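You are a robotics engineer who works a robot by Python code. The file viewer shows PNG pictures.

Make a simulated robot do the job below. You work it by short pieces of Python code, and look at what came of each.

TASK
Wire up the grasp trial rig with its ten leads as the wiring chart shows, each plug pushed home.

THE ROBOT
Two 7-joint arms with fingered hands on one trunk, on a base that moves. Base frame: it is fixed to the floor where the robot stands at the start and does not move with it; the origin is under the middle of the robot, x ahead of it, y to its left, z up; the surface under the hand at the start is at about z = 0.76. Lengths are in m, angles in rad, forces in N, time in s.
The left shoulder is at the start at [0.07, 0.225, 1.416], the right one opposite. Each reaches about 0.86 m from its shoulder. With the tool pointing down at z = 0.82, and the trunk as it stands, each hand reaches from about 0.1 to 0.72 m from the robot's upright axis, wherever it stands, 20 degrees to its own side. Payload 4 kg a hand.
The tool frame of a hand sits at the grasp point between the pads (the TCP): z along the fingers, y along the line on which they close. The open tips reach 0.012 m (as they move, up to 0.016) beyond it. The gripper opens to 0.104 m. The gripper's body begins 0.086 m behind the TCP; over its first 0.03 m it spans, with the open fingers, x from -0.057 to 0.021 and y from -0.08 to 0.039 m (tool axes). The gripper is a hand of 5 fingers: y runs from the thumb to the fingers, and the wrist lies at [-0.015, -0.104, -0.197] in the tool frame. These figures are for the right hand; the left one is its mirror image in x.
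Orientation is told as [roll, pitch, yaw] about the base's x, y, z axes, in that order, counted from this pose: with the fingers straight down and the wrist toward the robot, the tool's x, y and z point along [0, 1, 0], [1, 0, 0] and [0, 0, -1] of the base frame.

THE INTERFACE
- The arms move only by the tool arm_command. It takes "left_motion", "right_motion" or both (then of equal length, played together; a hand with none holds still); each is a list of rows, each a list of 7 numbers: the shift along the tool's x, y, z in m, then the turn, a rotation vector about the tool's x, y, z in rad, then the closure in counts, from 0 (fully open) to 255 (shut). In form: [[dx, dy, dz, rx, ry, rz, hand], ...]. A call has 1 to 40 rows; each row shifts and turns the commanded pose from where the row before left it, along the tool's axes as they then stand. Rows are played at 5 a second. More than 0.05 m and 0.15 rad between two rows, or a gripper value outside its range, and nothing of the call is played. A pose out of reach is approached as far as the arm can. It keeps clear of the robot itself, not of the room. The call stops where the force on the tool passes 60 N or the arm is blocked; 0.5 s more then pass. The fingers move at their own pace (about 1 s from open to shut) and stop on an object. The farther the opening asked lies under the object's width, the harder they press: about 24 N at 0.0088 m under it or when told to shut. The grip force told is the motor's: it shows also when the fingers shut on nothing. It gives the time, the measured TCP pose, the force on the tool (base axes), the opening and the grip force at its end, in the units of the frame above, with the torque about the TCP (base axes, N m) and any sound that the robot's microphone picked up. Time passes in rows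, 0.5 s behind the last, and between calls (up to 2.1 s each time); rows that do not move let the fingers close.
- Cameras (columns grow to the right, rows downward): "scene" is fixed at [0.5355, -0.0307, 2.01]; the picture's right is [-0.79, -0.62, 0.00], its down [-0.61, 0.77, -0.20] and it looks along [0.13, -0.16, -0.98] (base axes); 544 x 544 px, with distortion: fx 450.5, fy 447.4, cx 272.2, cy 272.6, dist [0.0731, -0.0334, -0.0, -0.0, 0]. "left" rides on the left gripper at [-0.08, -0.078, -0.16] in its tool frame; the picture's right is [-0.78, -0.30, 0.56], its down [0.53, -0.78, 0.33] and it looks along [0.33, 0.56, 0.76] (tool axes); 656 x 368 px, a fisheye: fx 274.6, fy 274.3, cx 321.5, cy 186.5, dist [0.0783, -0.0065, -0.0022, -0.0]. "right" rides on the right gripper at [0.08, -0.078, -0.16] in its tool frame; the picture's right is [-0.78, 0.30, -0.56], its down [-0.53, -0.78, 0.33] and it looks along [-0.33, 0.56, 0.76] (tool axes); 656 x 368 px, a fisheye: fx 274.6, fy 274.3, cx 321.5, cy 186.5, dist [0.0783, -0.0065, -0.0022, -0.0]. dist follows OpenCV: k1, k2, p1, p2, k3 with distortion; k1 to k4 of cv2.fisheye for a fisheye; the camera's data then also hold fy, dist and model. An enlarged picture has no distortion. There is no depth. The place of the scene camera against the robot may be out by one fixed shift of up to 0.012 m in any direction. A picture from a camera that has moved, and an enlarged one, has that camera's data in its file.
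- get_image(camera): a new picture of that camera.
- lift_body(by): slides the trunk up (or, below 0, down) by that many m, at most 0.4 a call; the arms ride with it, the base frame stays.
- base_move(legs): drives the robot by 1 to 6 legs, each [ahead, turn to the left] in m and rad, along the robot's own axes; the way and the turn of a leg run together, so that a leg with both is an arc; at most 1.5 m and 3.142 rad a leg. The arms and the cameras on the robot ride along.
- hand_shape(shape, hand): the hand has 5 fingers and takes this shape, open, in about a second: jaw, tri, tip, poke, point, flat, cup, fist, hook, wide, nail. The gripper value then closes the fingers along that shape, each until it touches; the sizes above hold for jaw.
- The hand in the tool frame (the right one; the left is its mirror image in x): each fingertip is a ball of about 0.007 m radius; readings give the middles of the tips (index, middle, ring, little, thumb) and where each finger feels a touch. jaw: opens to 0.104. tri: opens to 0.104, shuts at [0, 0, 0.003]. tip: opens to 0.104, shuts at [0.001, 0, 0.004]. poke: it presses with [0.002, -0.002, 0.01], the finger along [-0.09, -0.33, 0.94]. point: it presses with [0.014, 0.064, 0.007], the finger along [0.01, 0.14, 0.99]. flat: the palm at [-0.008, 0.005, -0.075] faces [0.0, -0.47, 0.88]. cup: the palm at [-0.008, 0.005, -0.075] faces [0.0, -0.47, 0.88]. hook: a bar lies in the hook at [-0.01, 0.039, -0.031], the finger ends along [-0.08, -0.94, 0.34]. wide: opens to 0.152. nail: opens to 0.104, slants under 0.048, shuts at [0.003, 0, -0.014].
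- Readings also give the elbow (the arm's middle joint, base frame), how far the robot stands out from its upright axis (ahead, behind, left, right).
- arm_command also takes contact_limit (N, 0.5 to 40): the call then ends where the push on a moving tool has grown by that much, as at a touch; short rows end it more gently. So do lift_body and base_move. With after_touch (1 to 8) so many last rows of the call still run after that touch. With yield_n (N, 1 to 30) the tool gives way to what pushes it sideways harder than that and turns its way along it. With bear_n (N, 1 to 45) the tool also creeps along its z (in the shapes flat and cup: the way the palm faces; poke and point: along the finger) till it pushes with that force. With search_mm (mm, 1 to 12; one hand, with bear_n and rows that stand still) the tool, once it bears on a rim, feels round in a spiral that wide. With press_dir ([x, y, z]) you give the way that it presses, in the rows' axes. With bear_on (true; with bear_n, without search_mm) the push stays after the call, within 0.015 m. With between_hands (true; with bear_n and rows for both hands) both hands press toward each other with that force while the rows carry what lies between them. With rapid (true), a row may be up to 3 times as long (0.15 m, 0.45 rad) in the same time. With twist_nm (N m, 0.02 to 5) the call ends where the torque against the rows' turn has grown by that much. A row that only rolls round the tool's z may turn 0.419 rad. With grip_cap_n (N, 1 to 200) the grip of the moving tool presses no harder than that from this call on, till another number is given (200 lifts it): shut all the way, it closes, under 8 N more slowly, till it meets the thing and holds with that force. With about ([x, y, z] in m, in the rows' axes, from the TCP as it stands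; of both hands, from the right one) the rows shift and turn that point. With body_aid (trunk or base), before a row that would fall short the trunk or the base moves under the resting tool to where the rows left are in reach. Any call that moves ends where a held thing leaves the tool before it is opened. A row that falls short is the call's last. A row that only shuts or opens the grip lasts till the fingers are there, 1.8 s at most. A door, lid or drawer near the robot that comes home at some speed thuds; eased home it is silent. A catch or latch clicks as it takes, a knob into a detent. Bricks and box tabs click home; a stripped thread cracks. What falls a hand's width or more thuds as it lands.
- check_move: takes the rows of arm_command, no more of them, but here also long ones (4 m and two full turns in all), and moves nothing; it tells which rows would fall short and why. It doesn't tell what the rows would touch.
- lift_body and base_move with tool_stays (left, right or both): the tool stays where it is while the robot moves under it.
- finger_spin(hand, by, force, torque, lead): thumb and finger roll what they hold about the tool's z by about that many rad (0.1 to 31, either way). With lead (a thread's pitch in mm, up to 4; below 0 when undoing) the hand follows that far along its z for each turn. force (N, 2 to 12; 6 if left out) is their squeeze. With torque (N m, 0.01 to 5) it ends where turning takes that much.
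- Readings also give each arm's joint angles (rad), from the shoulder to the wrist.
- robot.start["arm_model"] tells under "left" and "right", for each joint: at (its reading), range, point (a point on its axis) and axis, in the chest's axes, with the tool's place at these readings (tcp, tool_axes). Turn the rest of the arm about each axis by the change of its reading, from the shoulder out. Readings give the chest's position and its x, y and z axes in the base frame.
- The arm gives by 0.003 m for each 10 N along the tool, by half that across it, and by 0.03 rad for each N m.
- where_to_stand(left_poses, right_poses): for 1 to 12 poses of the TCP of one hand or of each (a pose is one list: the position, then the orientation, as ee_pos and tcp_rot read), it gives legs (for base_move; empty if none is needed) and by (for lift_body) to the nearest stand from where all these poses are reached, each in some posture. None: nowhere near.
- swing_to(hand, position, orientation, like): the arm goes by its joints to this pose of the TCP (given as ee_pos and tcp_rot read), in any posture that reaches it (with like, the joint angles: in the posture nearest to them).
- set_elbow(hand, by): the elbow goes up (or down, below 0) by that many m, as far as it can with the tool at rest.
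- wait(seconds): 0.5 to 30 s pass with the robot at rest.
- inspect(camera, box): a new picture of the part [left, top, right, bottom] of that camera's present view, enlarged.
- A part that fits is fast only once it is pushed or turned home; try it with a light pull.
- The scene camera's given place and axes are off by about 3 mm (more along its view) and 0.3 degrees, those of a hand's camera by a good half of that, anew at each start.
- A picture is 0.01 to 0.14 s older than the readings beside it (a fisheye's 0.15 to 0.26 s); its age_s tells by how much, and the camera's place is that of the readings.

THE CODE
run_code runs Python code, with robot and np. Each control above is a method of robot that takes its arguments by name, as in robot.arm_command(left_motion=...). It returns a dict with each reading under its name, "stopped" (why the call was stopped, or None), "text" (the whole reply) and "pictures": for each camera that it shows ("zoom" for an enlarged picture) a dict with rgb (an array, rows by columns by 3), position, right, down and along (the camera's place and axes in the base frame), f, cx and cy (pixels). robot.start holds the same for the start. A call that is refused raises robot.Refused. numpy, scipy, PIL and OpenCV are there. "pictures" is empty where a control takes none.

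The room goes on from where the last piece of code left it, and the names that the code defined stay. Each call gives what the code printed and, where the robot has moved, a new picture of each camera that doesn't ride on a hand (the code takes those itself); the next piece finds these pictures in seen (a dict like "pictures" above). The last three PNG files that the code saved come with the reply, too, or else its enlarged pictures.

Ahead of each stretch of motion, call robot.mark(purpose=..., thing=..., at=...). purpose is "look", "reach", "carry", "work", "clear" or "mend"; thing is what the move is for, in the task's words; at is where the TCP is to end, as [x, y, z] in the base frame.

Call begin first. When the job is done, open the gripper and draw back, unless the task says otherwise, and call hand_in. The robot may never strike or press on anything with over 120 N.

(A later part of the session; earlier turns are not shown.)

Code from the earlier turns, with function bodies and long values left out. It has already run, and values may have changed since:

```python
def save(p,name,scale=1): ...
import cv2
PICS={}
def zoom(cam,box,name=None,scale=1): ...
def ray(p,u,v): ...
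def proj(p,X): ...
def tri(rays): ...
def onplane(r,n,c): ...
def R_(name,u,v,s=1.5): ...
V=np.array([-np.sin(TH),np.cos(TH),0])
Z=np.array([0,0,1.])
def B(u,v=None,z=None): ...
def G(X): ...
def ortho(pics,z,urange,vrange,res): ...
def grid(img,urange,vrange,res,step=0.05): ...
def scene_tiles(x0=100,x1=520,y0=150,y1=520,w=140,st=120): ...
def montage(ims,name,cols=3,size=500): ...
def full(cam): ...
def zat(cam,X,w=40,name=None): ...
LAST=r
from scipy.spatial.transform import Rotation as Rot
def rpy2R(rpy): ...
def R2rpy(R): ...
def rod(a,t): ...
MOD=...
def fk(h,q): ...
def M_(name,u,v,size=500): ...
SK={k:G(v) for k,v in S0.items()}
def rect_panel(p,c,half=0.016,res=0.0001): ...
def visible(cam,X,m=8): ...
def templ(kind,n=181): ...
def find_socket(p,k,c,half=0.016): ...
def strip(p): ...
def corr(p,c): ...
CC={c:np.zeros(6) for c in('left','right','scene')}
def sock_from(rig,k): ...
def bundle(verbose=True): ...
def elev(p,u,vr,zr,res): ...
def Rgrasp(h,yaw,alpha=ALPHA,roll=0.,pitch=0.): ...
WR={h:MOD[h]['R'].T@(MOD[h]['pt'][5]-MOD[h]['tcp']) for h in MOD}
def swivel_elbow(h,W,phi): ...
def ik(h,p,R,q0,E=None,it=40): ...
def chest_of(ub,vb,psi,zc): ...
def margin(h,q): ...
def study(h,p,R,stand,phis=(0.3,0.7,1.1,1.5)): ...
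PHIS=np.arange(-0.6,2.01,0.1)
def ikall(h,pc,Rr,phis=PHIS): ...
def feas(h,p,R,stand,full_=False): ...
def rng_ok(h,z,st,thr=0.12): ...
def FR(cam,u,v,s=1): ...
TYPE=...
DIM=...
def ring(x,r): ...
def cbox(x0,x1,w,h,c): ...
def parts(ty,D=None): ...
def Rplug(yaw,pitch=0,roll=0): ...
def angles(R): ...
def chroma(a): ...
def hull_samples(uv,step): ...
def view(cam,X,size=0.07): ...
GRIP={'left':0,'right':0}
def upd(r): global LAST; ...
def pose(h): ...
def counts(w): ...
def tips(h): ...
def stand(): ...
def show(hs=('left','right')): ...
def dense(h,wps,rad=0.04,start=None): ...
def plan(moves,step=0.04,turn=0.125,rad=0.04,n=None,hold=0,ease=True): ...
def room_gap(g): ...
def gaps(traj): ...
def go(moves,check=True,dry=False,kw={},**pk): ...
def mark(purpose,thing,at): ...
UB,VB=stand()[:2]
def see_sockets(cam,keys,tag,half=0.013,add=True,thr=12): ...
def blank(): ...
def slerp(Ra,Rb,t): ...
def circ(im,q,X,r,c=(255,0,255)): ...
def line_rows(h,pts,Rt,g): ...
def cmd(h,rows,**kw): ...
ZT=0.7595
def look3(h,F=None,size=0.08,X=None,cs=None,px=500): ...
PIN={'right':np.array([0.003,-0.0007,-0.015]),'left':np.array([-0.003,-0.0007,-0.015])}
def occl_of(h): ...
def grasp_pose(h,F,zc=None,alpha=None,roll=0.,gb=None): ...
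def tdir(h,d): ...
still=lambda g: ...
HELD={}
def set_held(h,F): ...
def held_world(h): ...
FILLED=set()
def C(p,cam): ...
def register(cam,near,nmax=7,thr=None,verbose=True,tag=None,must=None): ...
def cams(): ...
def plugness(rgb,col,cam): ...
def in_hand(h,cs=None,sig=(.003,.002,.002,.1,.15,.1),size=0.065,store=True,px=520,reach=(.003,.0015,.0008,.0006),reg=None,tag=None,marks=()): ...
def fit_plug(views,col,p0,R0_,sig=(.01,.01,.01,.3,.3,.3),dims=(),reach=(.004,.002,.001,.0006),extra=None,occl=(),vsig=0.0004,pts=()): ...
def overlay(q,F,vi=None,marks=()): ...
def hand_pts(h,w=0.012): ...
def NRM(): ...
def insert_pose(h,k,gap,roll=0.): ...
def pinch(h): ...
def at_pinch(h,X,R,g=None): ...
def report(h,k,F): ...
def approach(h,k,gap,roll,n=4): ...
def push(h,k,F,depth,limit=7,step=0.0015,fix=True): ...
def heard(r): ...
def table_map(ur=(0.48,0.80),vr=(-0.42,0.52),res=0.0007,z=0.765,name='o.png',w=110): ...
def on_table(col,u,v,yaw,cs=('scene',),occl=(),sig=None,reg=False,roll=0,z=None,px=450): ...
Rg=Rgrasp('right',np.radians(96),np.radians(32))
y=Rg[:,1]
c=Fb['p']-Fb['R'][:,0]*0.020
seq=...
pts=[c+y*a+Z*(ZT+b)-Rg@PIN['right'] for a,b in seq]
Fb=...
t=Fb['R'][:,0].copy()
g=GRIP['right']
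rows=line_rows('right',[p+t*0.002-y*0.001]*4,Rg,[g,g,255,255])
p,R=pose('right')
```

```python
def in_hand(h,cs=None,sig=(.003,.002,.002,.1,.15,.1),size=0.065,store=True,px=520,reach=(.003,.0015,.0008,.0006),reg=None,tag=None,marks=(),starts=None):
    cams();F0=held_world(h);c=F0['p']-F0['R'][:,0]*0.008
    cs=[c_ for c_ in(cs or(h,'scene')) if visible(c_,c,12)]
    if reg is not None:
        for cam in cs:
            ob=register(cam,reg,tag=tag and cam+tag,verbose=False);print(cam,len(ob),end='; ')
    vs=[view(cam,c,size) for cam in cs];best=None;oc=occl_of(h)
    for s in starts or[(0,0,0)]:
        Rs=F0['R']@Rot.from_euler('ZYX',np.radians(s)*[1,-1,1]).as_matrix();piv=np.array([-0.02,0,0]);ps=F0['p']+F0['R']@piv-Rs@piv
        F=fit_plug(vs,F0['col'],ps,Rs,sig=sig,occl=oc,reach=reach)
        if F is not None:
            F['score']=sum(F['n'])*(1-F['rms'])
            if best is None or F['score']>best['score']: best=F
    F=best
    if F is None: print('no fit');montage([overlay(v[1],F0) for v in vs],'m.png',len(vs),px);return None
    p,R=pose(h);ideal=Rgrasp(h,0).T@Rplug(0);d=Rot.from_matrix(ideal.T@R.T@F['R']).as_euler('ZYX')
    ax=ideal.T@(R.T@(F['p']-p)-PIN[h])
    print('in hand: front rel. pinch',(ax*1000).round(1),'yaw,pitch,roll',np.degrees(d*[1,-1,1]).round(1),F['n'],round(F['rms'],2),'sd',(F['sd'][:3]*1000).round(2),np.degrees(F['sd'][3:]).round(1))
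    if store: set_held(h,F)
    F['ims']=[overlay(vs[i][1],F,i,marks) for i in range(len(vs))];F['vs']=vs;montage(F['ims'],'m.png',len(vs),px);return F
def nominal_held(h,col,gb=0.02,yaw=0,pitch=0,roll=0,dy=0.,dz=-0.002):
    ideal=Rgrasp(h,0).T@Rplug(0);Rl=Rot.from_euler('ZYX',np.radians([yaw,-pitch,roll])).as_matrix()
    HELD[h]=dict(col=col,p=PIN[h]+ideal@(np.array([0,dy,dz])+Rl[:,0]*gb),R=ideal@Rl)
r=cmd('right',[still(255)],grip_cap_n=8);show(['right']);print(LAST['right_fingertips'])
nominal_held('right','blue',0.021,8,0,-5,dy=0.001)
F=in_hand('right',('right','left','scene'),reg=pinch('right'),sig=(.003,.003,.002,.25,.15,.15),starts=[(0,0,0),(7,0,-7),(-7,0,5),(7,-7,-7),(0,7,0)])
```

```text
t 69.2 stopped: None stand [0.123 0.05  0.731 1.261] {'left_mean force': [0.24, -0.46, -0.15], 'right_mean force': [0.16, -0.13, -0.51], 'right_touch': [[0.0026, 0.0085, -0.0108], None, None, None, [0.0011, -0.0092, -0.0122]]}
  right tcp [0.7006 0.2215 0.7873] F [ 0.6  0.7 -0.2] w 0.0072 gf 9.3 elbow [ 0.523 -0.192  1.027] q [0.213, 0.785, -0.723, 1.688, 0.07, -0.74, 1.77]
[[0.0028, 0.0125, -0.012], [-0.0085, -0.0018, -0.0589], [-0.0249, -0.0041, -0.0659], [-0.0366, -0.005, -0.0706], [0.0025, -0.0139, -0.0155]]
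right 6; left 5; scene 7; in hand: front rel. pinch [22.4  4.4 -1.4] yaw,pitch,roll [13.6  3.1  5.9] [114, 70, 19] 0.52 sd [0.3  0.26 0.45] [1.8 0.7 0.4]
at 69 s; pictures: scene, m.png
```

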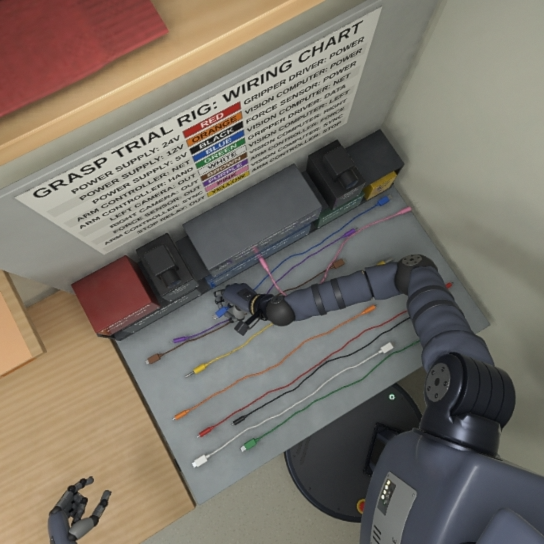

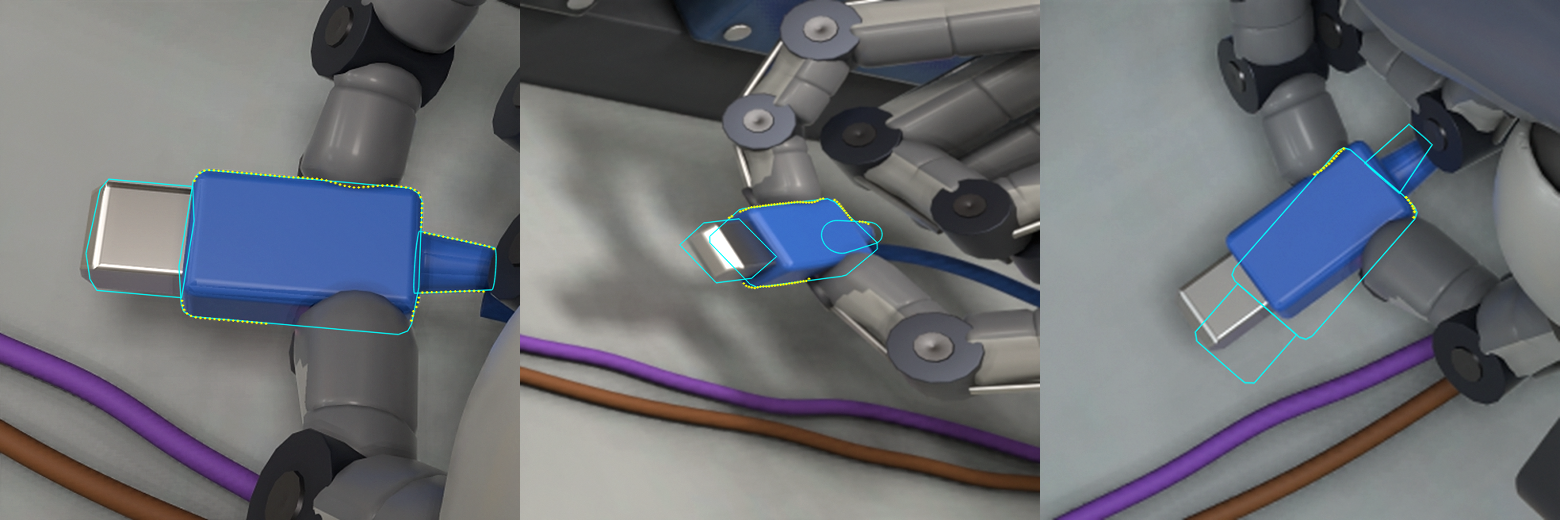

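```python
nominal_held('right','blue',0.021,2,0,0,dy=0.001)
F=in_hand('right',('right','left','scene'),reg=pinch('right'),sig=(.003,.003,.002,.25,.15,.15),starts=[(0,0,0),(5,5,0),(0,7,0)])
r=robot.get_image(camera='right');print(r['text'][:300],r.keys(),r['pictures']['right']['age_s'])
```

```text
right 6; left 5; scene 7; in hand: front rel. pinch [ 21.3  -2.  -11.8] yaw,pitch,roll [ -3.5 -23.5   5.5] [48, 62, 96] 0.55 sd [0.27 0.29 0.51] [1.  0.7 0.2]
taken dict_keys(['stopped', 'text', 'taken', 'pictures']) 0.242
at 69 s; pictures: m.png
```

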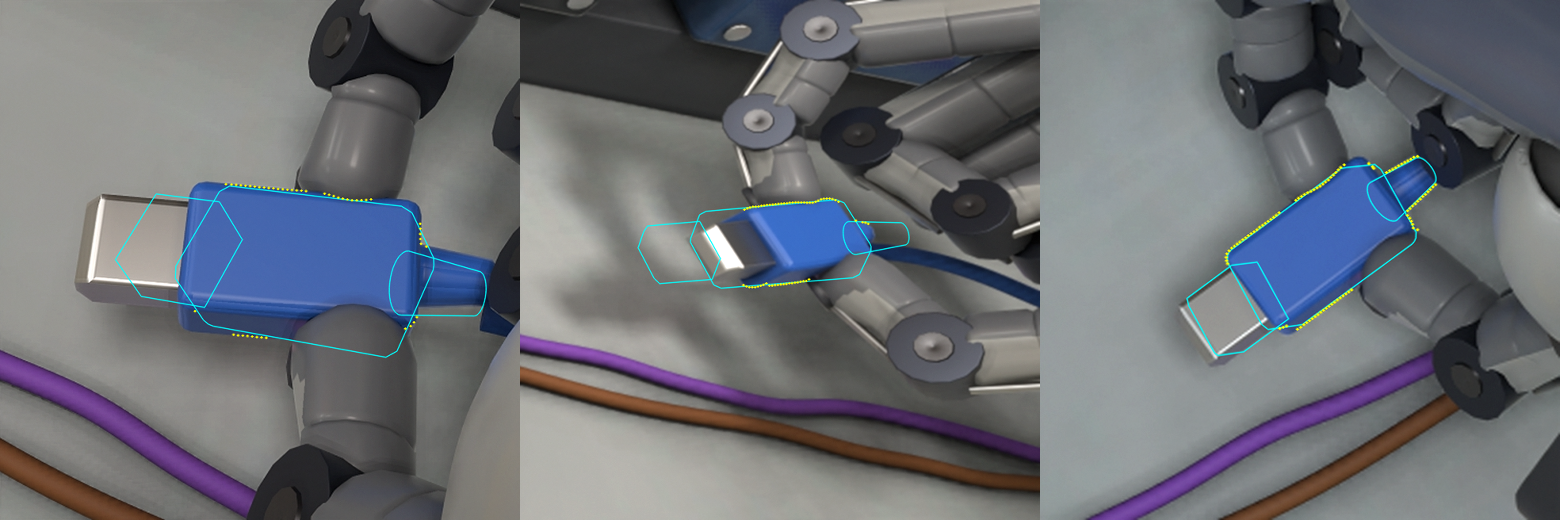

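```python
nominal_held('right','blue',0.021,3,4,0,dy=0.001)
pi_,Ri=insert_pose('right','ANET',0.012);p,R=pose('right')
mark('carry','blue lead to ARM CONTROLLER: NET',pi_)
mv={'right':[at_pinch('right',B(0.705,0.195,0.815),slerp(R,Ri,0.5)),(pi_+B(-0.012,0.025,0.003),slerp(R,Ri,0.95)),(pi_,Ri)]}
go(mv,step=0.025,turn=0.11,hold=2);show(['right']);print(LAST['right_fingertips'])
F=in_hand('right',('right','left','scene'),reg=B(SK['ANET']),size=0.08,marks=[B(SK['ANET'])],sig=(.003,.003,.002,.15,.15,.15),starts=[(0,0,0),(-6,5,0),(0,8,0),(-6,0,-6)]);report('right','ANET',F)
```

```text
rows 20 | every row is in reach
right fingertips at the last pose, as now bent (base frame): [[0.715, -0.178, 0.817], [0.69, -0.151, 0.851], [0.676, -0.141, 0.849], [0.664, -0.135, 0.847], [0.724, -0.153, 0.819]] | {('right', 'rig'): (0.016, 0, 3)}
t 73.3 stopped: None stand [0.123 0.05  0.731 1.261] {'left_mean force': [-0.32, 0.26, 0.21], 'right_mean force': [0.1, 0.29, -0.13], 'right_touch': [[0.0031, 0.0083, -0.0121], None, None, None, [0.0025, -0.0095, -0.0138]]}
  right tcp [0.7343 0.1164 0.806 ] F [ 0.1  0.1 -0.3] w 0.0081 gf 7.7 elbow [ 0.454 -0.032  0.959] q [0.325, 0.188, -0.312, 1.4, -0.522, -1.955, 2.599]
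[[0.0028, 0.0125, -0.012], [-0.0085, -0.0018, -0.0589], [-0.0249, -0.0041, -0.0659], [-0.0366, -0.005, -0.0706], [0.002, -0.0151, -0.0151]]
right 5; left 5; scene 7; in hand: front rel. pinch [24.1  0.3 -3.7] yaw,pitch,roll [2.1 2.9 5. ] [117, 38, 84] 0.53 sd [0.27 0.32 0.5 ] [0.8 0.5 0.2]
tip rel. socket (in,left,up) mm [-8.   -2.94 -3.87] front gap 19.99 yaw,pitch,roll deg [-0.8 -1.2  4.8]
at 73 s; pictures: scene, m.png
```

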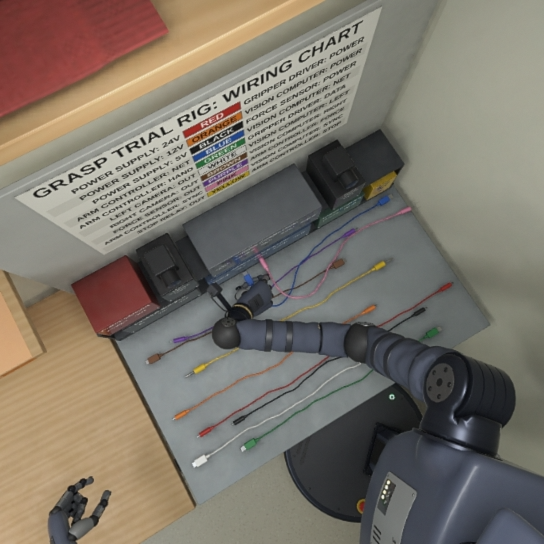

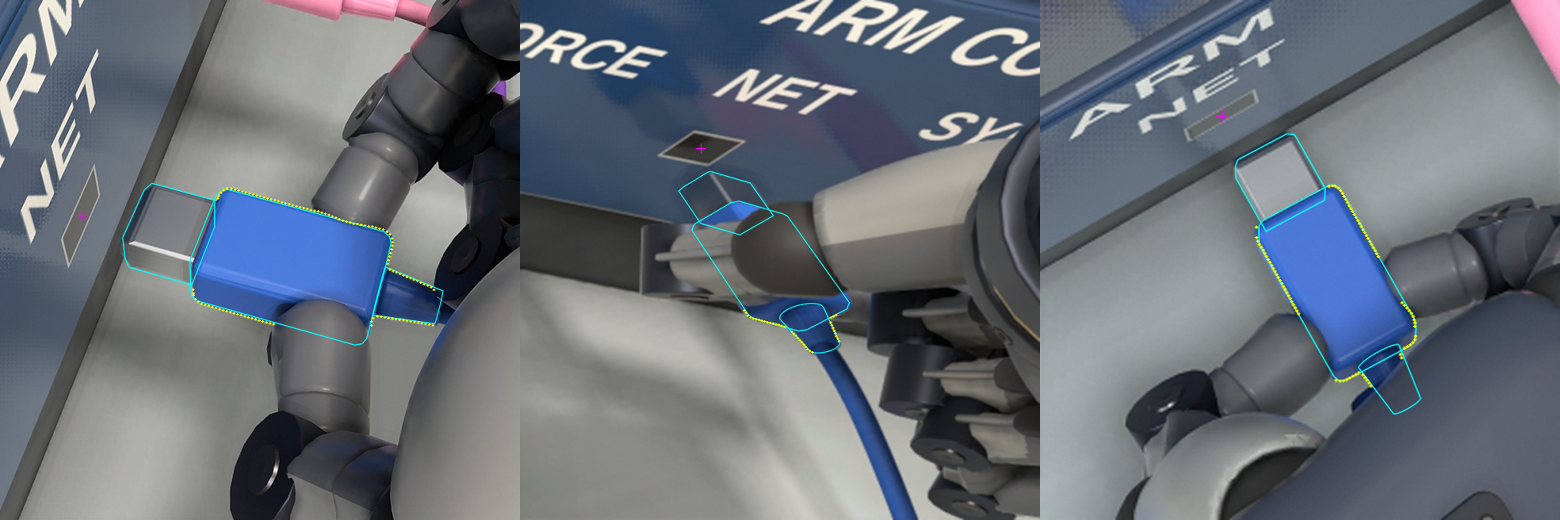

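```python
def cc_(p,cam): return cam,corr(p,CC[cam])
vs=[cc_(PICS['a3'],'scene'),cc_(PICS['a1'],'left'),cc_(PICS['a2'],'right')]
Fd=fit_plug(vs,'blue',B(0.7523,0.2335,0.766),Rplug(np.pi/2),sig=(.01,.01,.003,.001,.001,.3),dims=('L','w','h'),vsig=0.001)
print({k:round(v*1000,2) for k,v in Fd['D'].items()},Fd['nu'][:,2]*1000,Fd['rms'])
for col,(u,v,yw) in {'green':(0.369,0.339,90),'brown':(0.686,0.453,90)}.items():
    ty=TYPE[col];p_=B(u,v,ZT+DIM[ty]['h']/2);vs=[view(c,p_-V*0.012) for c in('scene','left','right') if visible(c,p_,15)]
    Fd=fit_plug(vs,col,p_,Rplug(np.radians(yw)),sig=(.01,.01,.003,.001,.001,.3),dims=('L','w','h'),vsig=0.001)
    print(col,{k:round(v*1000,2) for k,v in Fd['D'].items()},Fd['nu'][:,2]*1000,Fd['rms'],Fd['n'])
def wire(im,q,F,sh=0,col=(0,255,255)):
    D=F['D']
    for x0,x1,w,h,c in((-D['L'],0,D['w'],D['h'],0.0005),(0,D['pl'],D['pw'],D['ph'],0.0001)):
        cs=np.array([[a,b*(w/2-c),c_*(h/2-c)] for a in(x0,x1) for b in(-1,1) for c_ in(-1,1)])@F['R'].T+F['p'];uv=np.round((proj(q,cs)+sh)*16).astype(int)
        for i in range(8):
            for j in(1,2,4):
                if i&j==0: cv2.line(im,tuple(uv[i]),tuple(uv[i|j]),col,1,cv2.LINE_AA,4)
q=view('right',F['p']-F['R'][:,0]*0.002,0.04)[1];im=overlay(q,None);im2=im.copy();wire(im2,q,F,F['nu'][0][:2]*F['ppm'][0]*2)
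montage([im,im2],'m.png',2,700)
```

```text
{'L': np.float64(29.51), 'w': np.float64(16.51), 'h': np.float64(13.24), 'rl': 10.0, 'r1': 4.0, 'r2': 2.7, 'pl': 12.0, 'pw': 11.7, 'ph': 8.3} [0.0877 0.0283 0.0262] 0.22050569614794727
green {'L': np.float64(29.36), 'w': np.float64(16.17), 'h': np.float64(7.28), 'rl': 10.0, 'r1': 4.0, 'r2': 2.7, 'pl': 12.0, 'pw': 11.7, 'ph': 8.3} [0.0442] 0.42793775963228736 [141]
brown {'L': np.float64(29.9), 'w': np.float64(17.11), 'h': np.float64(12.22), 'rl': 10.0, 'r1': 4.0, 'r2': 2.7, 'pl': 8.0, 'pw': 12.2, 'ph': 4.8} [-0.1706 -0.0056] 0.418464073931815 [151, 149]
at 73 s; pictures: m.png
```

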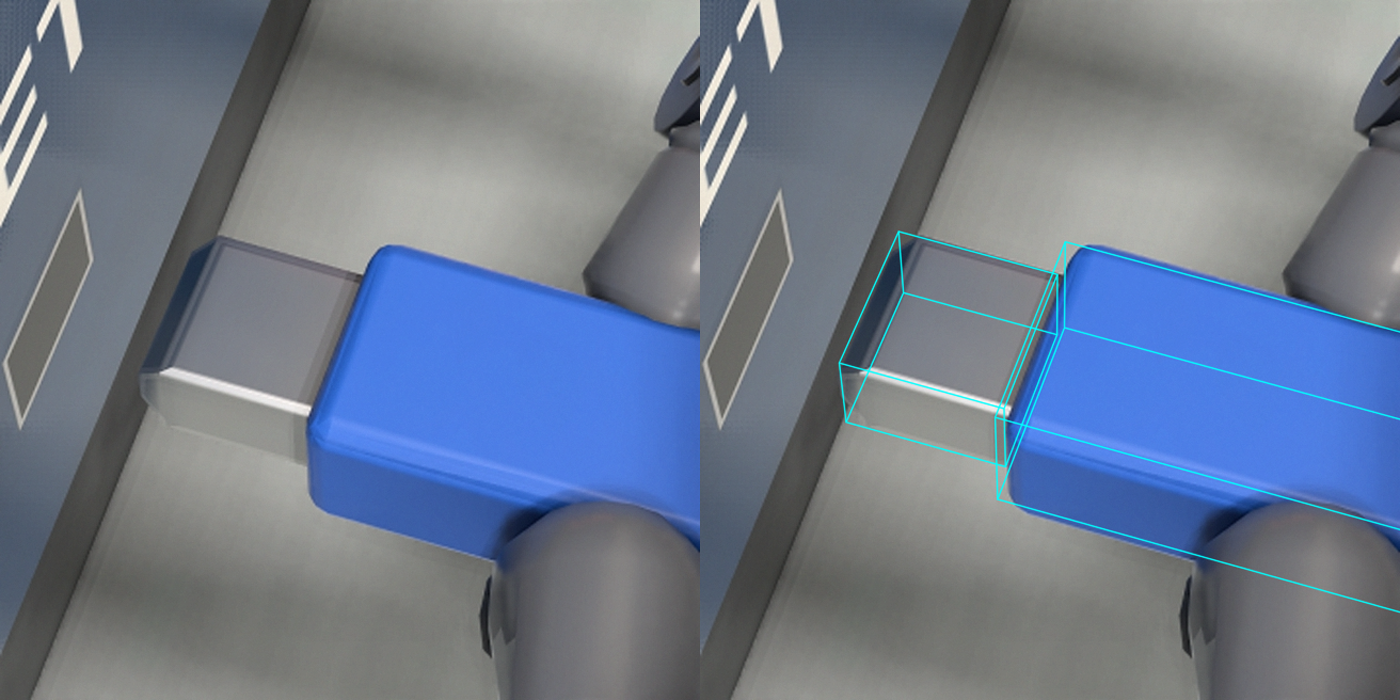

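```python
DIM['rj'].update(w=.0164,h=.013,L=.0298);DIM['hdmi'].update(w=.017,h=.0105)
F=in_hand('right',('right','left','scene'),reg=B(SK['ANET']),size=0.08,marks=[B(SK['ANET'])],sig=(.003,.003,.002,.15,.15,.15));report('right','ANET',F)
def set_roll(h,F,deg):
    a=angles(F['R']);F['R']=Rplug(a[0],a[1],np.radians(deg));set_held(h,F)
set_roll('right',F,3.3)
def approach(h,k,gap,roll=0,n=4,hold=2):
    pi_,Ri=insert_pose(h,k,gap,roll);print('gaps at home',gaps({h:[insert_pose(h,k,-DIM[TYPE[HELD[h]['col']]]['pl'],roll)+(225,)]}))
    rows,_=plan({h:[(pi_,Ri)]},n=n,hold=hold);t=robot.check_move(**{h+'_motion':rows[h]})['text'].split('\n')[0]
    if 'every row' not in t: raise RuntimeError(t)
    cmd(h,rows[h])
approach('right','ANET',0.0025);show(['right'])
F=in_hand('right',('right','left','scene'),reg=B(SK['ANET']),size=0.07,marks=[B(SK['ANET'])]);report('right','ANET',F)
```

```text
right 4; left 5; scene 7; in hand: front rel. pinch [23.8  0.2 -3.7] yaw,pitch,roll [1.9 3.3 4.2] [118, 40, 90] 0.42 sd [0.26 0.32 0.41] [0.7 0.4 0.2]
tip rel. socket (in,left,up) mm [-8.24 -3.08 -3.77] front gap 20.23 yaw,pitch,roll deg [-1.  -0.8  4. ]
gaps at home {('right', 'rig'): (0.0162, 0, 1)}
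t 74.6 stopped: None stand [0.123 0.05  0.731 1.261] {'left_mean force': [0.0, -0.05, -0.1], 'right_mean force': [0.03, 0.22, -0.21], 'right_touch': [[0.0027, 0.0081, -0.0115], None, None, None, [0.0024, -0.0088, -0.0141]]}
  right tcp [0.7408 0.1193 0.8085] F [0. 0. 0.] w 0.0081 gf 7.7 elbow [ 0.457 -0.024  0.962] q [0.353, 0.188, -0.34, 1.356, -0.548, -1.965, 2.581]
right 5; left 4; scene 7; in hand: front rel. pinch [22.5  0.1 -2.8] yaw,pitch,roll [2.  3.5 4.5] [118, 35, 82] 0.38 sd [0.26 0.31 0.42] [0.6 0.4 0.2]
tip rel. socket (in,left,up) mm [-3.09  0.79 -0.06] front gap 15.09 yaw,pitch,roll deg [ 0.2 -0.2  1.2]
at 75 s; pictures: scene, m.png
```

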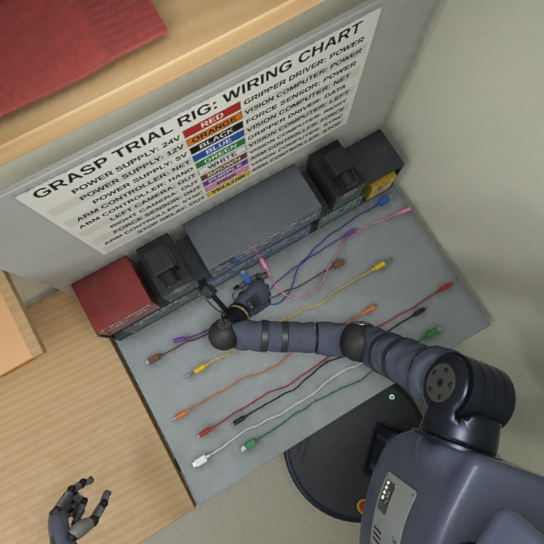

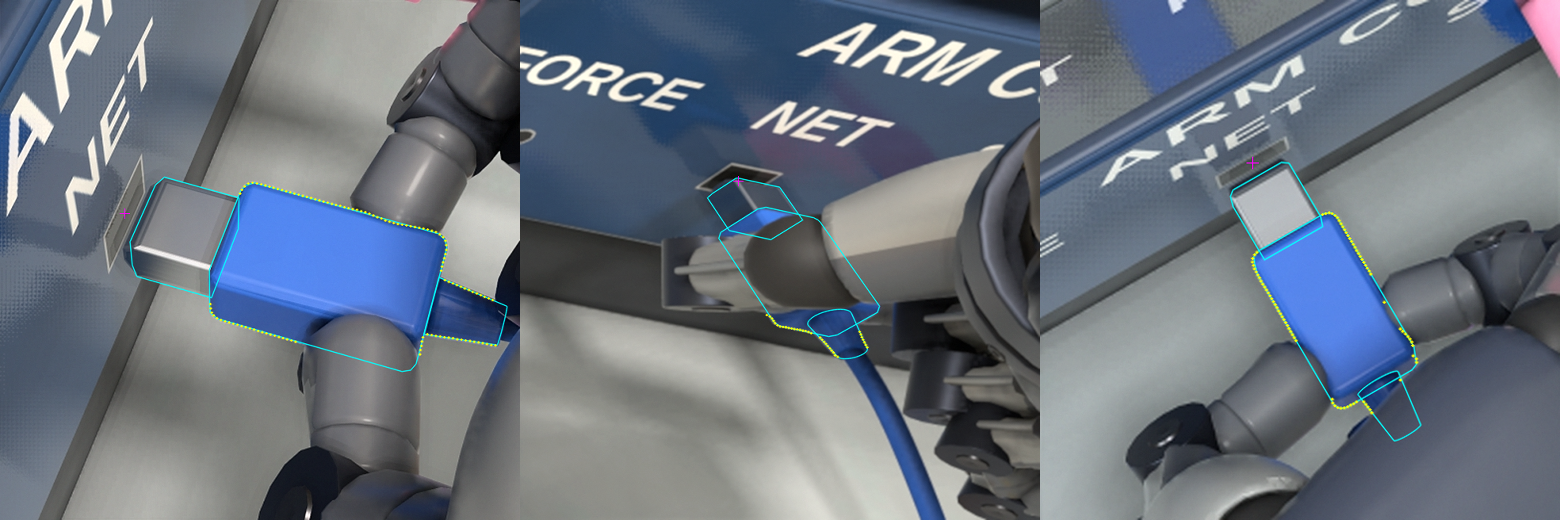

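```python
def enter(h,k,F,limit=5):
    n=NRM();gap=(B(SK[k])-F['p'])@n;p0=pose(h)[0]
    mark('work','%s plug into %s'%(F['col'],NAME[k]),p0+n*gap)
    r=push(h,k,F,gap-0.003,limit,0.0017);adv=(pose(h)[0]-p0)@n
    print('front gap now about',round((gap-adv)*1000,1),'F',G(r[h+'_force']).round(1),r['stopped'] is not None);return gap-adv
def home(h,rest,grip=16,limit=17,over=0.009):
    n=NRM();p,R=pose(h);ds=np.arange(1,int(np.ceil((rest+over)/0.0015))+1)*0.0015
    r=cmd(h,line_rows(h,[p+n*d for d in ds],R,255),contact_limit=limit,grip_cap_n=grip)
    print('home: moved',round((pose(h)[0]-p)@n*1000,1),'of',round(rest*1000,1),'F',G(r[h+'_force']).round(1),heard(r),'stopped',r['stopped'] is not None,LAST[h+'_fingertips'][0],LAST[h+'_fingertips'][4]);return r
NAME={'PS5':'POWER SUPPLY: 5V','PS12':'POWER SUPPLY: 12V','PS24':'POWER SUPPLY: 24V','LCAM':'LEFT CAMERA: OUT','RCAM':'RIGHT CAMERA: OUT','VLEFT':'VISION COMPUTER: LEFT','VPOW':'VISION COMPUTER: POWER','VNET':'VISION COMPUTER: NET','VSYNC':'VISION COMPUTER: SYNC','VRIGHT':'VISION COMPUTER: RIGHT',
 'AFORCE':'ARM CONTROLLER: FORCE','ANET':'ARM CONTROLLER: NET','ASYNC':'ARM CONTROLLER: SYNC','AHAND':'ARM CONTROLLER: HAND','ASTOP':'ARM CONTROLLER: STOP','GPOW':'GRIPPER DRIVER: POWER','GDATA':'GRIPPER DRIVER: DATA','SOUT':'STOP RELAY: OUT','FPOW':'FORCE SENSOR: POWER','FOUT':'FORCE SENSOR: OUT'}
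rest=enter('right','ANET',F)
if rest<0.008: r=home('right',rest)
show(['right']);look3('right',None,0.06,B(SK['ANET'])-NRM()*0.012)
```

```text
moved 7.9 mm; []
front gap now about 7.1 F [-5.1  0.2 -0.2] False
home: moved 9.9 of 7.1 F [-19.5   0.1   1. ] ['heard: snap'] stopped False [0.0038, 0.0123, -0.0118] [0.0001, -0.0141, -0.0156]
t 79.2 stopped: None stand [0.119 0.051 0.731 1.261] {'right_touch': [[0.0021, 0.0082, -0.0103], None, None, None, [-0.0023, -0.0086, -0.013]]}
  right tcp [0.7587 0.1186 0.8084] F [-19.5   0.1   1. ] w 0.0096 gf 16.5 elbow [ 0.471 -0.022  0.972] q [0.403, 0.206, -0.342, 1.278, -0.513, -1.927, 2.583]
at 79 s; pictures: scene, m.png
```

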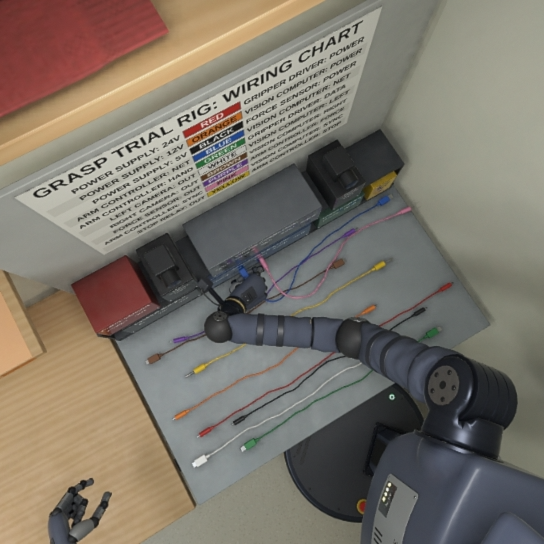

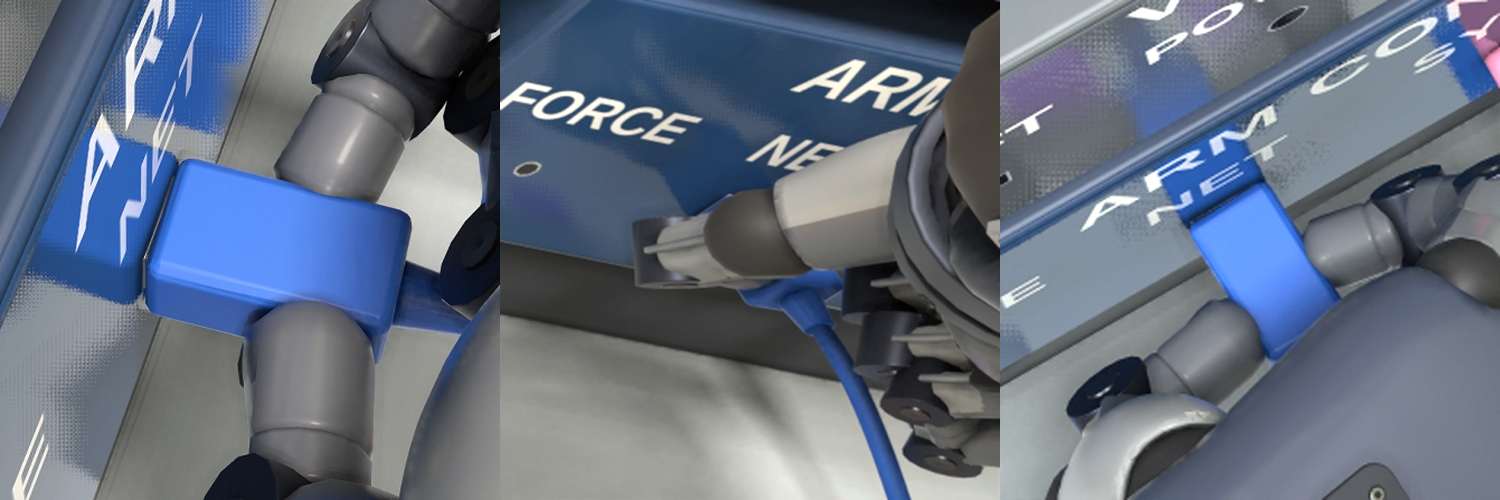

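```python
def pull_test(h,want=3.5):
    n=NRM();p,R=pose(h);f=-(np.array(LAST[h+'_force'])@n);d=0.0006*(max(f,0)+want)
    r=cmd(h,line_rows(h,[p-n*d*x for x in(0.4,0.8,1,1,1)],R,255));fm=np.array(r[h+'_mean force'])@n
    print('pull',round(fm,1),'N; hand back',round((p-pose(h)[0])@n*1000,1),'mm',heard(r));return fm
def let_go(h,k,fm,w=None):
    n=NRM();p,R=pose(h);FILLED.add(k);w=w or DIM[TYPE[HELD[h]['col']]]['w']+0.009
    mark('clear','%s plug in %s'%(HELD[h]['col'],NAME[k]),p+B(-0.03,0,0.04))
    cmd(h,line_rows(h,[p+n*0.0005*max(fm,0)],R,counts(w)),grip_cap_n=8)
fm=pull_test('right')
cams();a=overlay(view('right',B(SK['ANET'])-NRM()*0.012,0.05)[1],None)
let_go('right','ANET',fm)
p,R=pose('right')
go({'right':[(p+B(-0.012,0.002,0.02),R),(p+B(-0.045,0.06,0.05),Rgrasp('right',np.radians(25))),(p+B(-0.09,0.17,0.06),Rgrasp('right',np.radians(50)))]},step=0.03);show(['right'])
cams();table_map((0.50,0.80),(-0.42,0.52));montage([a],'m.png',1,350)
```

```text
pull 1.8 N; hand back 2.0 mm []
rows 11 | every row is in reach
right fingertips at the last pose, as now bent (base frame): [[0.729, -0.006, 0.881], [0.692, 0.002, 0.902], [0.674, -0.005, 0.901], [0.663, -0.008, 0.899], [0.709, 0.029, 0.883]] | {('right', 'rig'): (0.0189, 0, 1)}
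t 84.5 stopped: None stand [0.123 0.049 0.731 1.261] {}
  right tcp [0.6655 0.2872 0.8696] F [0.7 0.2 0.1] w 0.0249 gf 0.0 elbow [ 0.45  -0.042  0.955] q [0.3, 0.218, -0.627, 1.74, -0.49, -1.662, 2.149]
at 85 s; pictures: scene, o.png, m.png
```

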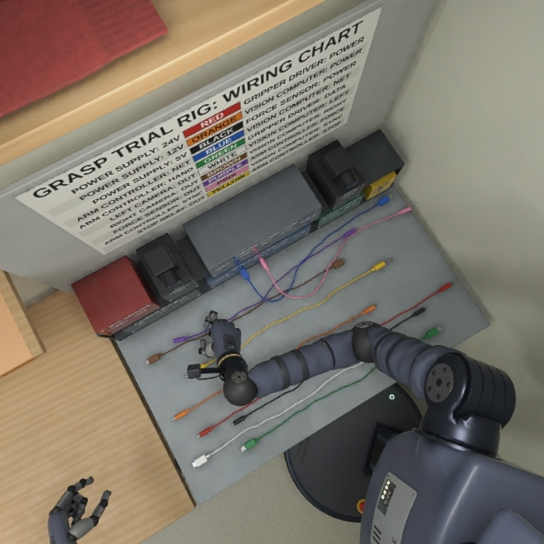

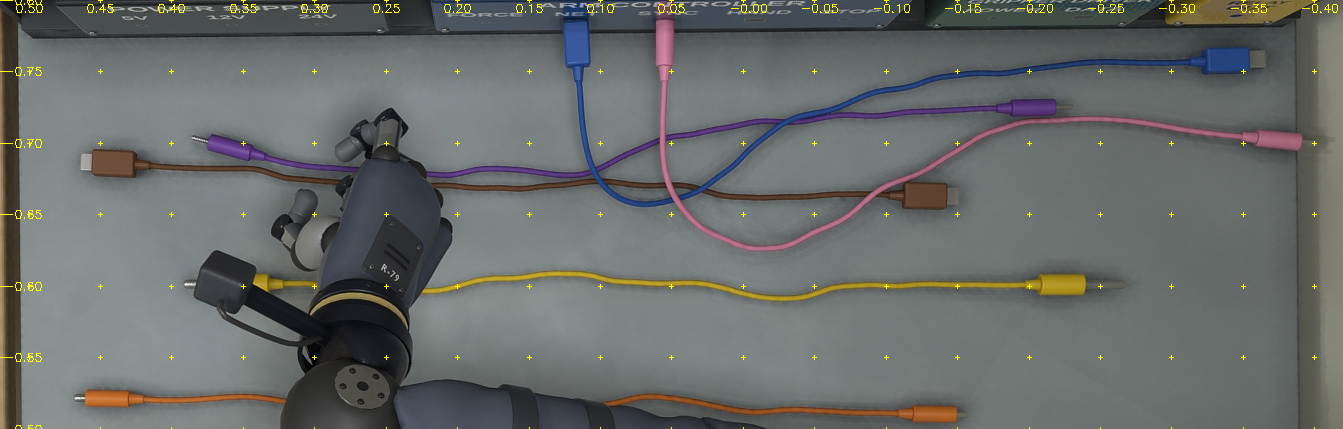

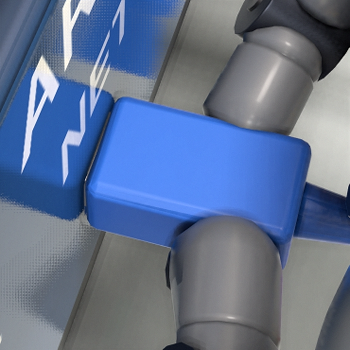

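```python
def chest_pose(h,xyz,yaw,alpha,st=None):
    st=st or stand();c,Rc=chest_of(*st);return c+Rc@np.array(xyz),Rgrasp(h,st[2]+np.radians(yaw),np.radians(alpha))
def arm_pts(h,p,R,E,st):
    c,Rc=chest_of(*st);S=c+Rc@MOD[h]['pt'][1];W=p+R@WR[h]
    return [(S+(E-S)*t,0.06) for t in np.linspace(0,1,5)]+[(E+(W-E)*t,0.05) for t in np.linspace(0,1,6)]+[(p+R@a,r) for a,r in hand_pts(h,0.025)[:21]]
def arm_for(h,p,R,st,phi=None):
    c,Rc=chest_of(*st);o=ikall(h,Rc.T@(p-c),Rc.T@R)
    if o is None: return None
    m,d=feas(h,p,R,st,True)
    E=B(d['E']) if phi is None else c+Rc@o[1][np.abs(PHIS-phi).argmin()]
    return arm_pts(h,p,R,E,st),m,d
def adist(A,Bb):
    a=np.array([x for x,_ in A]);b=np.array([x for x,_ in Bb]);return (np.linalg.norm(a[:,None]-b[None],axis=2)-np.array([r for _,r in A])[:,None]-np.array([r for _,r in Bb])[None]).min()
stL=(UB,VB,-0.72,1.26)
work=[at_pinch('left',B(u,v,z),Rgrasp('left',np.radians(y))) for u,v,z,y in[(0.70,-0.372,0.77,-90),(0.70,-0.35,0.87,-90),(0.46,-0.35,0.85,-90),(0.373,-0.245,0.85,-90),(0.755,-0.08,0.924,0),(0.755,-0.06,0.819,0),(0.755,0.04,0.924,0),(0.66,-0.1,0.95,-30)]]
WA=[arm_for('left',p_,R_2,stL) for p_,R_2,_ in work];print([None if w is None else round(float(w[1]),2) for w in WA])
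res=[]
for x in(0.34,0.38,0.42,0.46):
  for y in(-0.08,-0.04,0,0.04):
    for z in(-0.2,-0.12,-0.04):
      for yaw in(60,80,100):
        for al in(45,70,95):
            p_,R_2=chest_pose('right',(x,y,z),yaw,al,stL);c,Rc=chest_of(*stL);o=ikall('right',Rc.T@(p_-c),Rc.T@R_2,np.array([0.2,0.5]))
            if o is None or o[2].min()<0.1: continue
            A=[arm_pts('right',p_,R_2,c+Rc@o[1][i],stL) for i in(0,1)]
            wall=min(G(a)[1]-r+0.41 for AA in A for a,r in AA);d=min(adist(A[0],w[0]) for w in WA if w)
            res.append((round(min(wall*1.5,d),3),round(wall,3),round(d,3),x,y,z,yaw,al,round(o[2].min(),2)))
res.sort(reverse=True)
for r_ in res[:8]: print(np.array(r_))
blank()
```

```text
[0.2, 0.65, 0.47, 0.37, 0.2, 0.26, 0.2, 0.18]
[  0.047   0.046   0.047   0.38    0.     -0.12  100.     95.      0.17 ]
[ 0.044  0.068  0.044  0.42   0.    -0.12  80.    95.     0.1  ]
[  0.042   0.046   0.042   0.42    0.04   -0.12  100.     95.      0.31 ]
[ 0.04   0.056  0.04   0.46   0.    -0.12  80.    95.     0.22 ]
[ 0.037  0.034  0.037  0.46   0.    -0.2   60.    45.     0.14 ]
[ 0.035  0.035  0.035  0.46  -0.04  -0.12  80.    95.     0.2  ]
[  0.035   0.023   0.041   0.46    0.04   -0.12  100.     95.      0.44 ]
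[  0.034   0.059   0.034   0.38    0.04   -0.12  100.     95.      0.18 ]
at 85 s; pictures: m.png
```

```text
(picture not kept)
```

```python
res=[];c,Rc=chest_of(*stL)
WP=[(np.array([x for x,_ in w[0]]),np.array([r for _,r in w[0]])) for w in WA]
for x in(0.2,0.26,0.32,0.38):
  for y in(-0.26,-0.2,-0.14,-0.08):
    for z in(-0.42,-0.34,-0.26,0.0,0.1,0.2):
      for yaw in(30,60,90):
        for al in((10,35,60,85) if z<-0.1 else(100,130,160)):
            p_,R_2=chest_pose('right',(x,y,z),yaw,al,stL);o=ikall('right',Rc.T@(p_-c),Rc.T@R_2,np.array([0.2,0.5]))
            if o is None or o[2].min()<0.1: continue
            A=[arm_pts('right',p_,R_2,c+Rc@o[1][i],stL) for i in(0,1)]
            a=np.array([x_ for x_,_ in A[0]]);ra=np.array([r for _,r in A[0]]);ac=(a[5:]-c)@Rc
            selfd=(np.linalg.norm(np.maximum(np.maximum([-0.2,-0.17,-0.35]-ac,ac-[0.12,0.17,0.12]),0),axis=1)-ra[5:]).min()
            if selfd<0.02: continue
            wall=min(G(a_)[1]-r+0.41 for AA in A for a_,r in AA);ds=[(np.linalg.norm(a[:,None]-b[None],axis=2)-ra[:,None]-rb[None]).min() for b,rb in WP]
            near=min(ds[i] for i in(0,1,4,5,6,7));far=min(ds[2],ds[3])
            res.append((min(wall*1.5,near),wall,near,far,x,y,z,yaw,al,o[2].min(),selfd))
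res.sort(reverse=True)
for r_ in res[:8]: print(np.round(r_,2))
print()
for r_ in sorted(res,key=lambda r:-min(r[0],r[3]))[:8]: print(np.round(r_,2))
blank()
```

```text
[ 0.11  0.07  0.19  0.    0.32 -0.08 -0.42 90.   60.    0.45  0.02]
[ 0.11  0.07  0.17  0.01  0.32 -0.08 -0.34 90.   60.    0.2   0.03]
[ 0.09  0.06  0.15 -0.    0.38 -0.08 -0.42 90.   35.    0.35  0.03]
[ 0.09  0.06  0.15 -0.01  0.38 -0.08 -0.34 90.   35.    0.14  0.03]
[ 0.07  0.04  0.29  0.1   0.32 -0.2  -0.42 30.   85.    0.37  0.03]
[ 0.05  0.04  0.23  0.04  0.38 -0.14 -0.42 60.   60.    0.44  0.03]
[ 0.05  0.04  0.21  0.04  0.38 -0.14 -0.34 60.   60.    0.17  0.03]
[ 0.05  0.04  0.17  0.02  0.38 -0.14 -0.42 90.   10.    0.25  0.03]

[ 0.07  0.04  0.29  0.1   0.32 -0.2  -0.42 30.   85.    0.37  0.03]
[ 0.04  0.03  0.23  0.05  0.32 -0.2  -0.42 90.   10.    0.12  0.03]
[ 0.05  0.04  0.23  0.04  0.38 -0.14 -0.42 60.   60.    0.44  0.03]
[ 0.05  0.04  0.21  0.04  0.38 -0.14 -0.34 60.   60.    0.17  0.03]
[ 0.02  0.02  0.21  0.05  0.38 -0.14 -0.42 90.   35.    0.36  0.04]
[ 0.02  0.02  0.2   0.05  0.38 -0.14 -0.34 90.   35.    0.15  0.05]
[ 0.05  0.04  0.17  0.02  0.38 -0.14 -0.42 90.   10.    0.25  0.03]
[ 0.03  0.02  0.17  0.01  0.38 -0.08 -0.42 90.   85.    0.46  0.03]
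at 85 s; pictures: m.png
```

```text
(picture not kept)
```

```python
TUCK={'right':((0.32,-0.08,-0.34),90,60),'left':((0.48,0.12,-0.27),-60,35)}
pr,Rr=chest_pose('right',*TUCK['right']);pl,Rl=chest_pose('left',*TUCK['left'])
mark('clear','right hand tucked in; left hand toward pink lead, right plug',pr)
upd(robot.hand_shape(shape='nail',hand='left'));GRIP['left']=0
p,R=pose('right')
go({'right':[((p+pr)/2+[0,0,0.04],slerp(R,Rr,0.5)),(pr,Rr)],'left':[(pl,Rl,counts(0.021))]},rad=0.1);show()
c,Rc=chest_of(*stand());print('elbow in chest',Rc.T@(np.array(LAST['right_elbow'])-c),LAST['stands out']);print(LAST['left_fingertips'])
cams();table_map((0.30,0.80),(-0.42,0.52),0.0008)
```

```text
rows 14 | every row is in reach
left fingertips at the last pose, as now bent (base frame): [[0.582, 0.317, 0.99], [0.516, 0.293, 1.024], [0.5, 0.303, 1.022], [0.49, 0.31, 1.021], [0.507, 0.229, 0.99]]
right fingertips at the last pose, as now bent (base frame): [[0.483, 0.028, 0.929], [0.472, -0.013, 0.936], [0.475, -0.029, 0.927], [0.476, -0.04, 0.92], [0.446, 0.013, 0.93]] | {}
t 88.9 stopped: None stand [0.124 0.05  0.731 1.261] {}
  left tcp [0.4028 0.4599 0.9924] F [-1.1 -0.2  0.3] w 0.0239 gf 4.6 elbow [0.024 0.344 0.939] q [0.101, 0.201, -0.302, 2.337, 0.03, -1.531, 1.129]
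  right tcp [0.4148 0.2014 0.921 ] F [-0.1 -1.2 -0.3] w 0.0249 gf 0.1 elbow [ 0.5   -0.296  1.094] q [-0.209, 1.077, -0.731, 2.311, -0.122, -0.234, 1.946]
elbow in chest [ 0.0498 -0.509  -0.1668] [0.528, 0.27, 0.349, 0.586]
[[-0.0032, 0.0169, -0.0152], [0.0089, -0.0041, -0.0471], [0.0245, -0.0072, -0.0557], [0.0359, -0.0077, -0.0626], [-0.0021, -0.0207, -0.0154]]
at 89 s; pictures: scene, o.png
```

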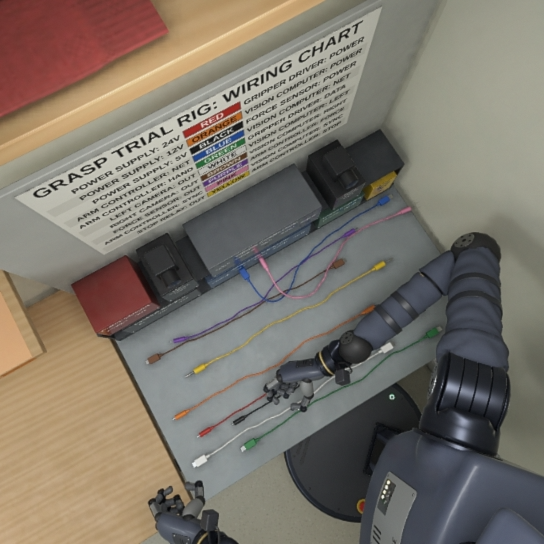

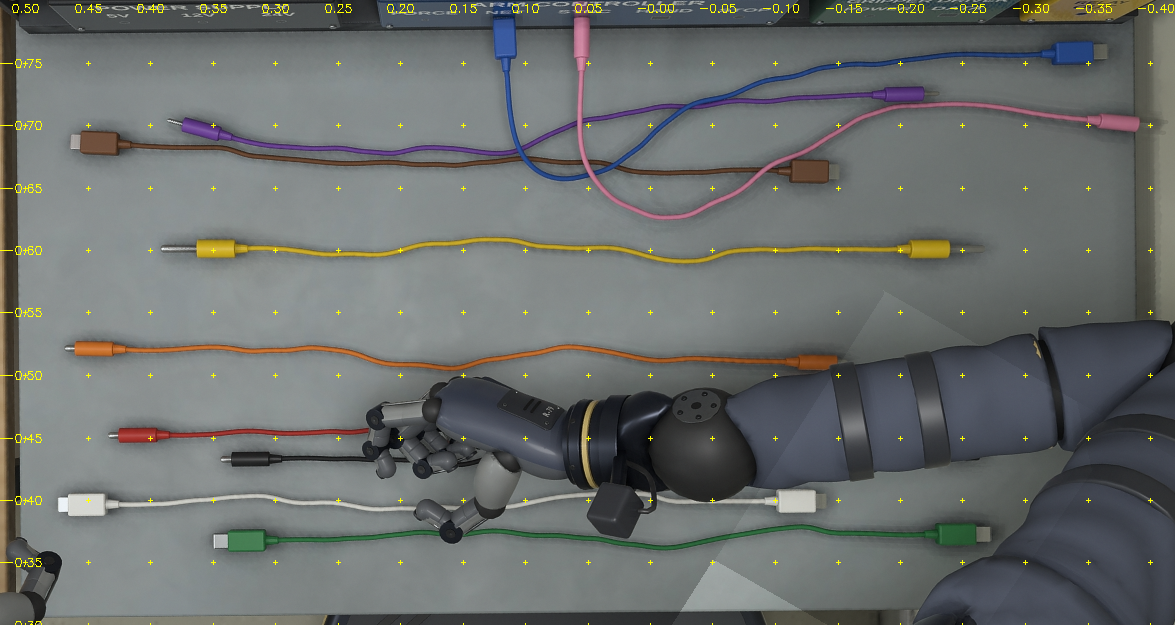

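```python
upd(robot.set_elbow(hand='right',by=-0.15));show()
c,Rc=chest_of(*stand());print('elbow in chest',Rc.T@(np.array(LAST['right_elbow'])-c),LAST['stands out']);print(LAST['left_fingertips'])
def sweep_check(psi1):
    st=stand();out={}
    for h in('left','right'):
        A=arm_pts(h,*pose(h),np.array(LAST[h+'_elbow']),st);c,_=chest_of(*st)
        for d in np.linspace(0,psi1-st[2],25):
            Rz=rod(Z,d)
            for a,r in A:
                for k,g in room_gap(G(c+Rz@(a-c))).items():
                    if g-r<out.get((h,k),0.12): out[h,k]=round(float(g-r),3)
    return out
print(sweep_check(-0.72));blank()
```

```text
t 91.3 stopped: None stand [0.122 0.05  0.731 1.262] {}
  left tcp [0.401  0.4616 0.9912] F [ 0.4 -0.3  0.5] w 0.0211 gf 0.2 elbow [0.021 0.344 0.938] q [0.099, 0.197, -0.304, 2.335, 0.019, -1.529, 1.133]
  right tcp [0.4143 0.2021 0.9209] F [-0.3 -0.  -1.2] w 0.0249 gf 0.1 elbow [ 0.229 -0.21   0.978] q [-0.586, 0.117, 0.075, 2.307, 1.091, -0.99, 0.168]
elbow in chest [-0.0936 -0.2655 -0.2838] [0.529, 0.27, 0.349, 0.322]
[[-0.0031, 0.0179, -0.0144], [0.0089, -0.0041, -0.0471], [0.0245, -0.0072, -0.0557], [0.0359, -0.0077, -0.0626], [-0.0022, -0.0192, -0.0144]]
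{('left', 'rig'): 0.105, ('left', 'table'): 0.119, ('right', 'wall'): 0.072}
at 91 s; pictures: scene, m.png
```

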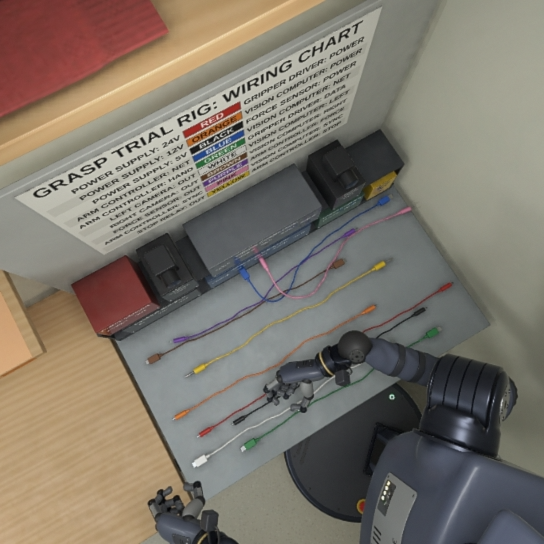

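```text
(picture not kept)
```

```python
cams()
TP={}
for key,(u,v,yw) in {('pink','R'):(0.701,-0.391,-96),('blue','R'):(0.7585,-0.354,-89),('brown','R'):(0.6636,-0.143,-91),('yellow','R'):(0.601,-0.239,-90),('purple','R'):(0.7255,-0.219,-89)}.items():
    TP[key]=on_table(key[0],u,v,yw)
pg,Rg=grasp_pose('left',TP['pink','R'],gb=0.018)
mark('reach','pink lead, right plug',pg+[0,0,0.035])
upd(robot.base_move(legs=[[0,-0.72-stand()[2]]]));show()
if LAST['stopped'] is None:
    p,R=pose('left')
    go({'left':[(pg+B(-0.02,0.03,0.09),Rg),(pg+[0,0,0.035],Rg)]},dry=True)
blank()
```

```text
pink [ 0.7005 -0.3887  0.7653] yaw,pitch,roll [-95.8   0.2   0.1] [142] 0.18
blue [ 0.7577 -0.3521  0.766 ] yaw,pitch,roll [-88.7   0.1  -1.1] [143] 0.19
brown [ 0.6632 -0.1419  0.7648] yaw,pitch,roll [-90.5   0.3   0.5] [145] 0.45
yellow [ 0.6008 -0.2369  0.7667] yaw,pitch,roll [-90.    0.    0.1] [146] 0.22
purple [ 0.725  -0.2173  0.7653] yaw,pitch,roll [-88.7   0.2   0. ] [142] 0.18
t 95.2 stopped: None stand [ 0.122  0.049 -0.754  1.262] {}
  left tcp [ 0.5543 -0.1935  0.9917] F [0.6 0.3 0.5] w 0.0211 gf 0.1 elbow [0.406 0.175 0.942] q [0.098, 0.197, -0.304, 2.334, 0.017, -1.527, 1.133]
  right tcp [ 0.2996 -0.2297  0.9198] F [-0.1  0.7  0.5] w 0.0249 gf 0.1 elbow [-0.128 -0.08   0.978] q [-0.586, 0.122, 0.072, 2.307, 1.089, -0.986, 0.171]
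rows 10 | every row is in reach
left fingertips at the last pose, as now bent (base frame): [[0.528, -0.618, 0.801], [0.521, -0.584, 0.824], [0.527, -0.566, 0.824], [0.532, -0.555, 0.823], [0.496, -0.6, 0.802]] | {('left', 'rig'): (0.0145, 9, 3), ('left', 'wall'): (0.0285, 9, 2)}
at 95 s; pictures: scene, m.png
```

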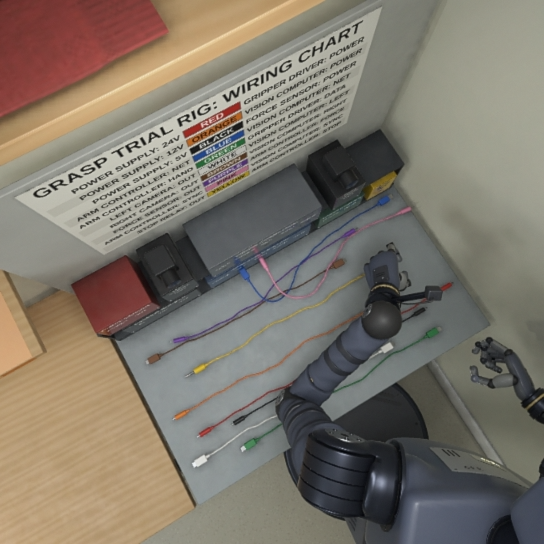

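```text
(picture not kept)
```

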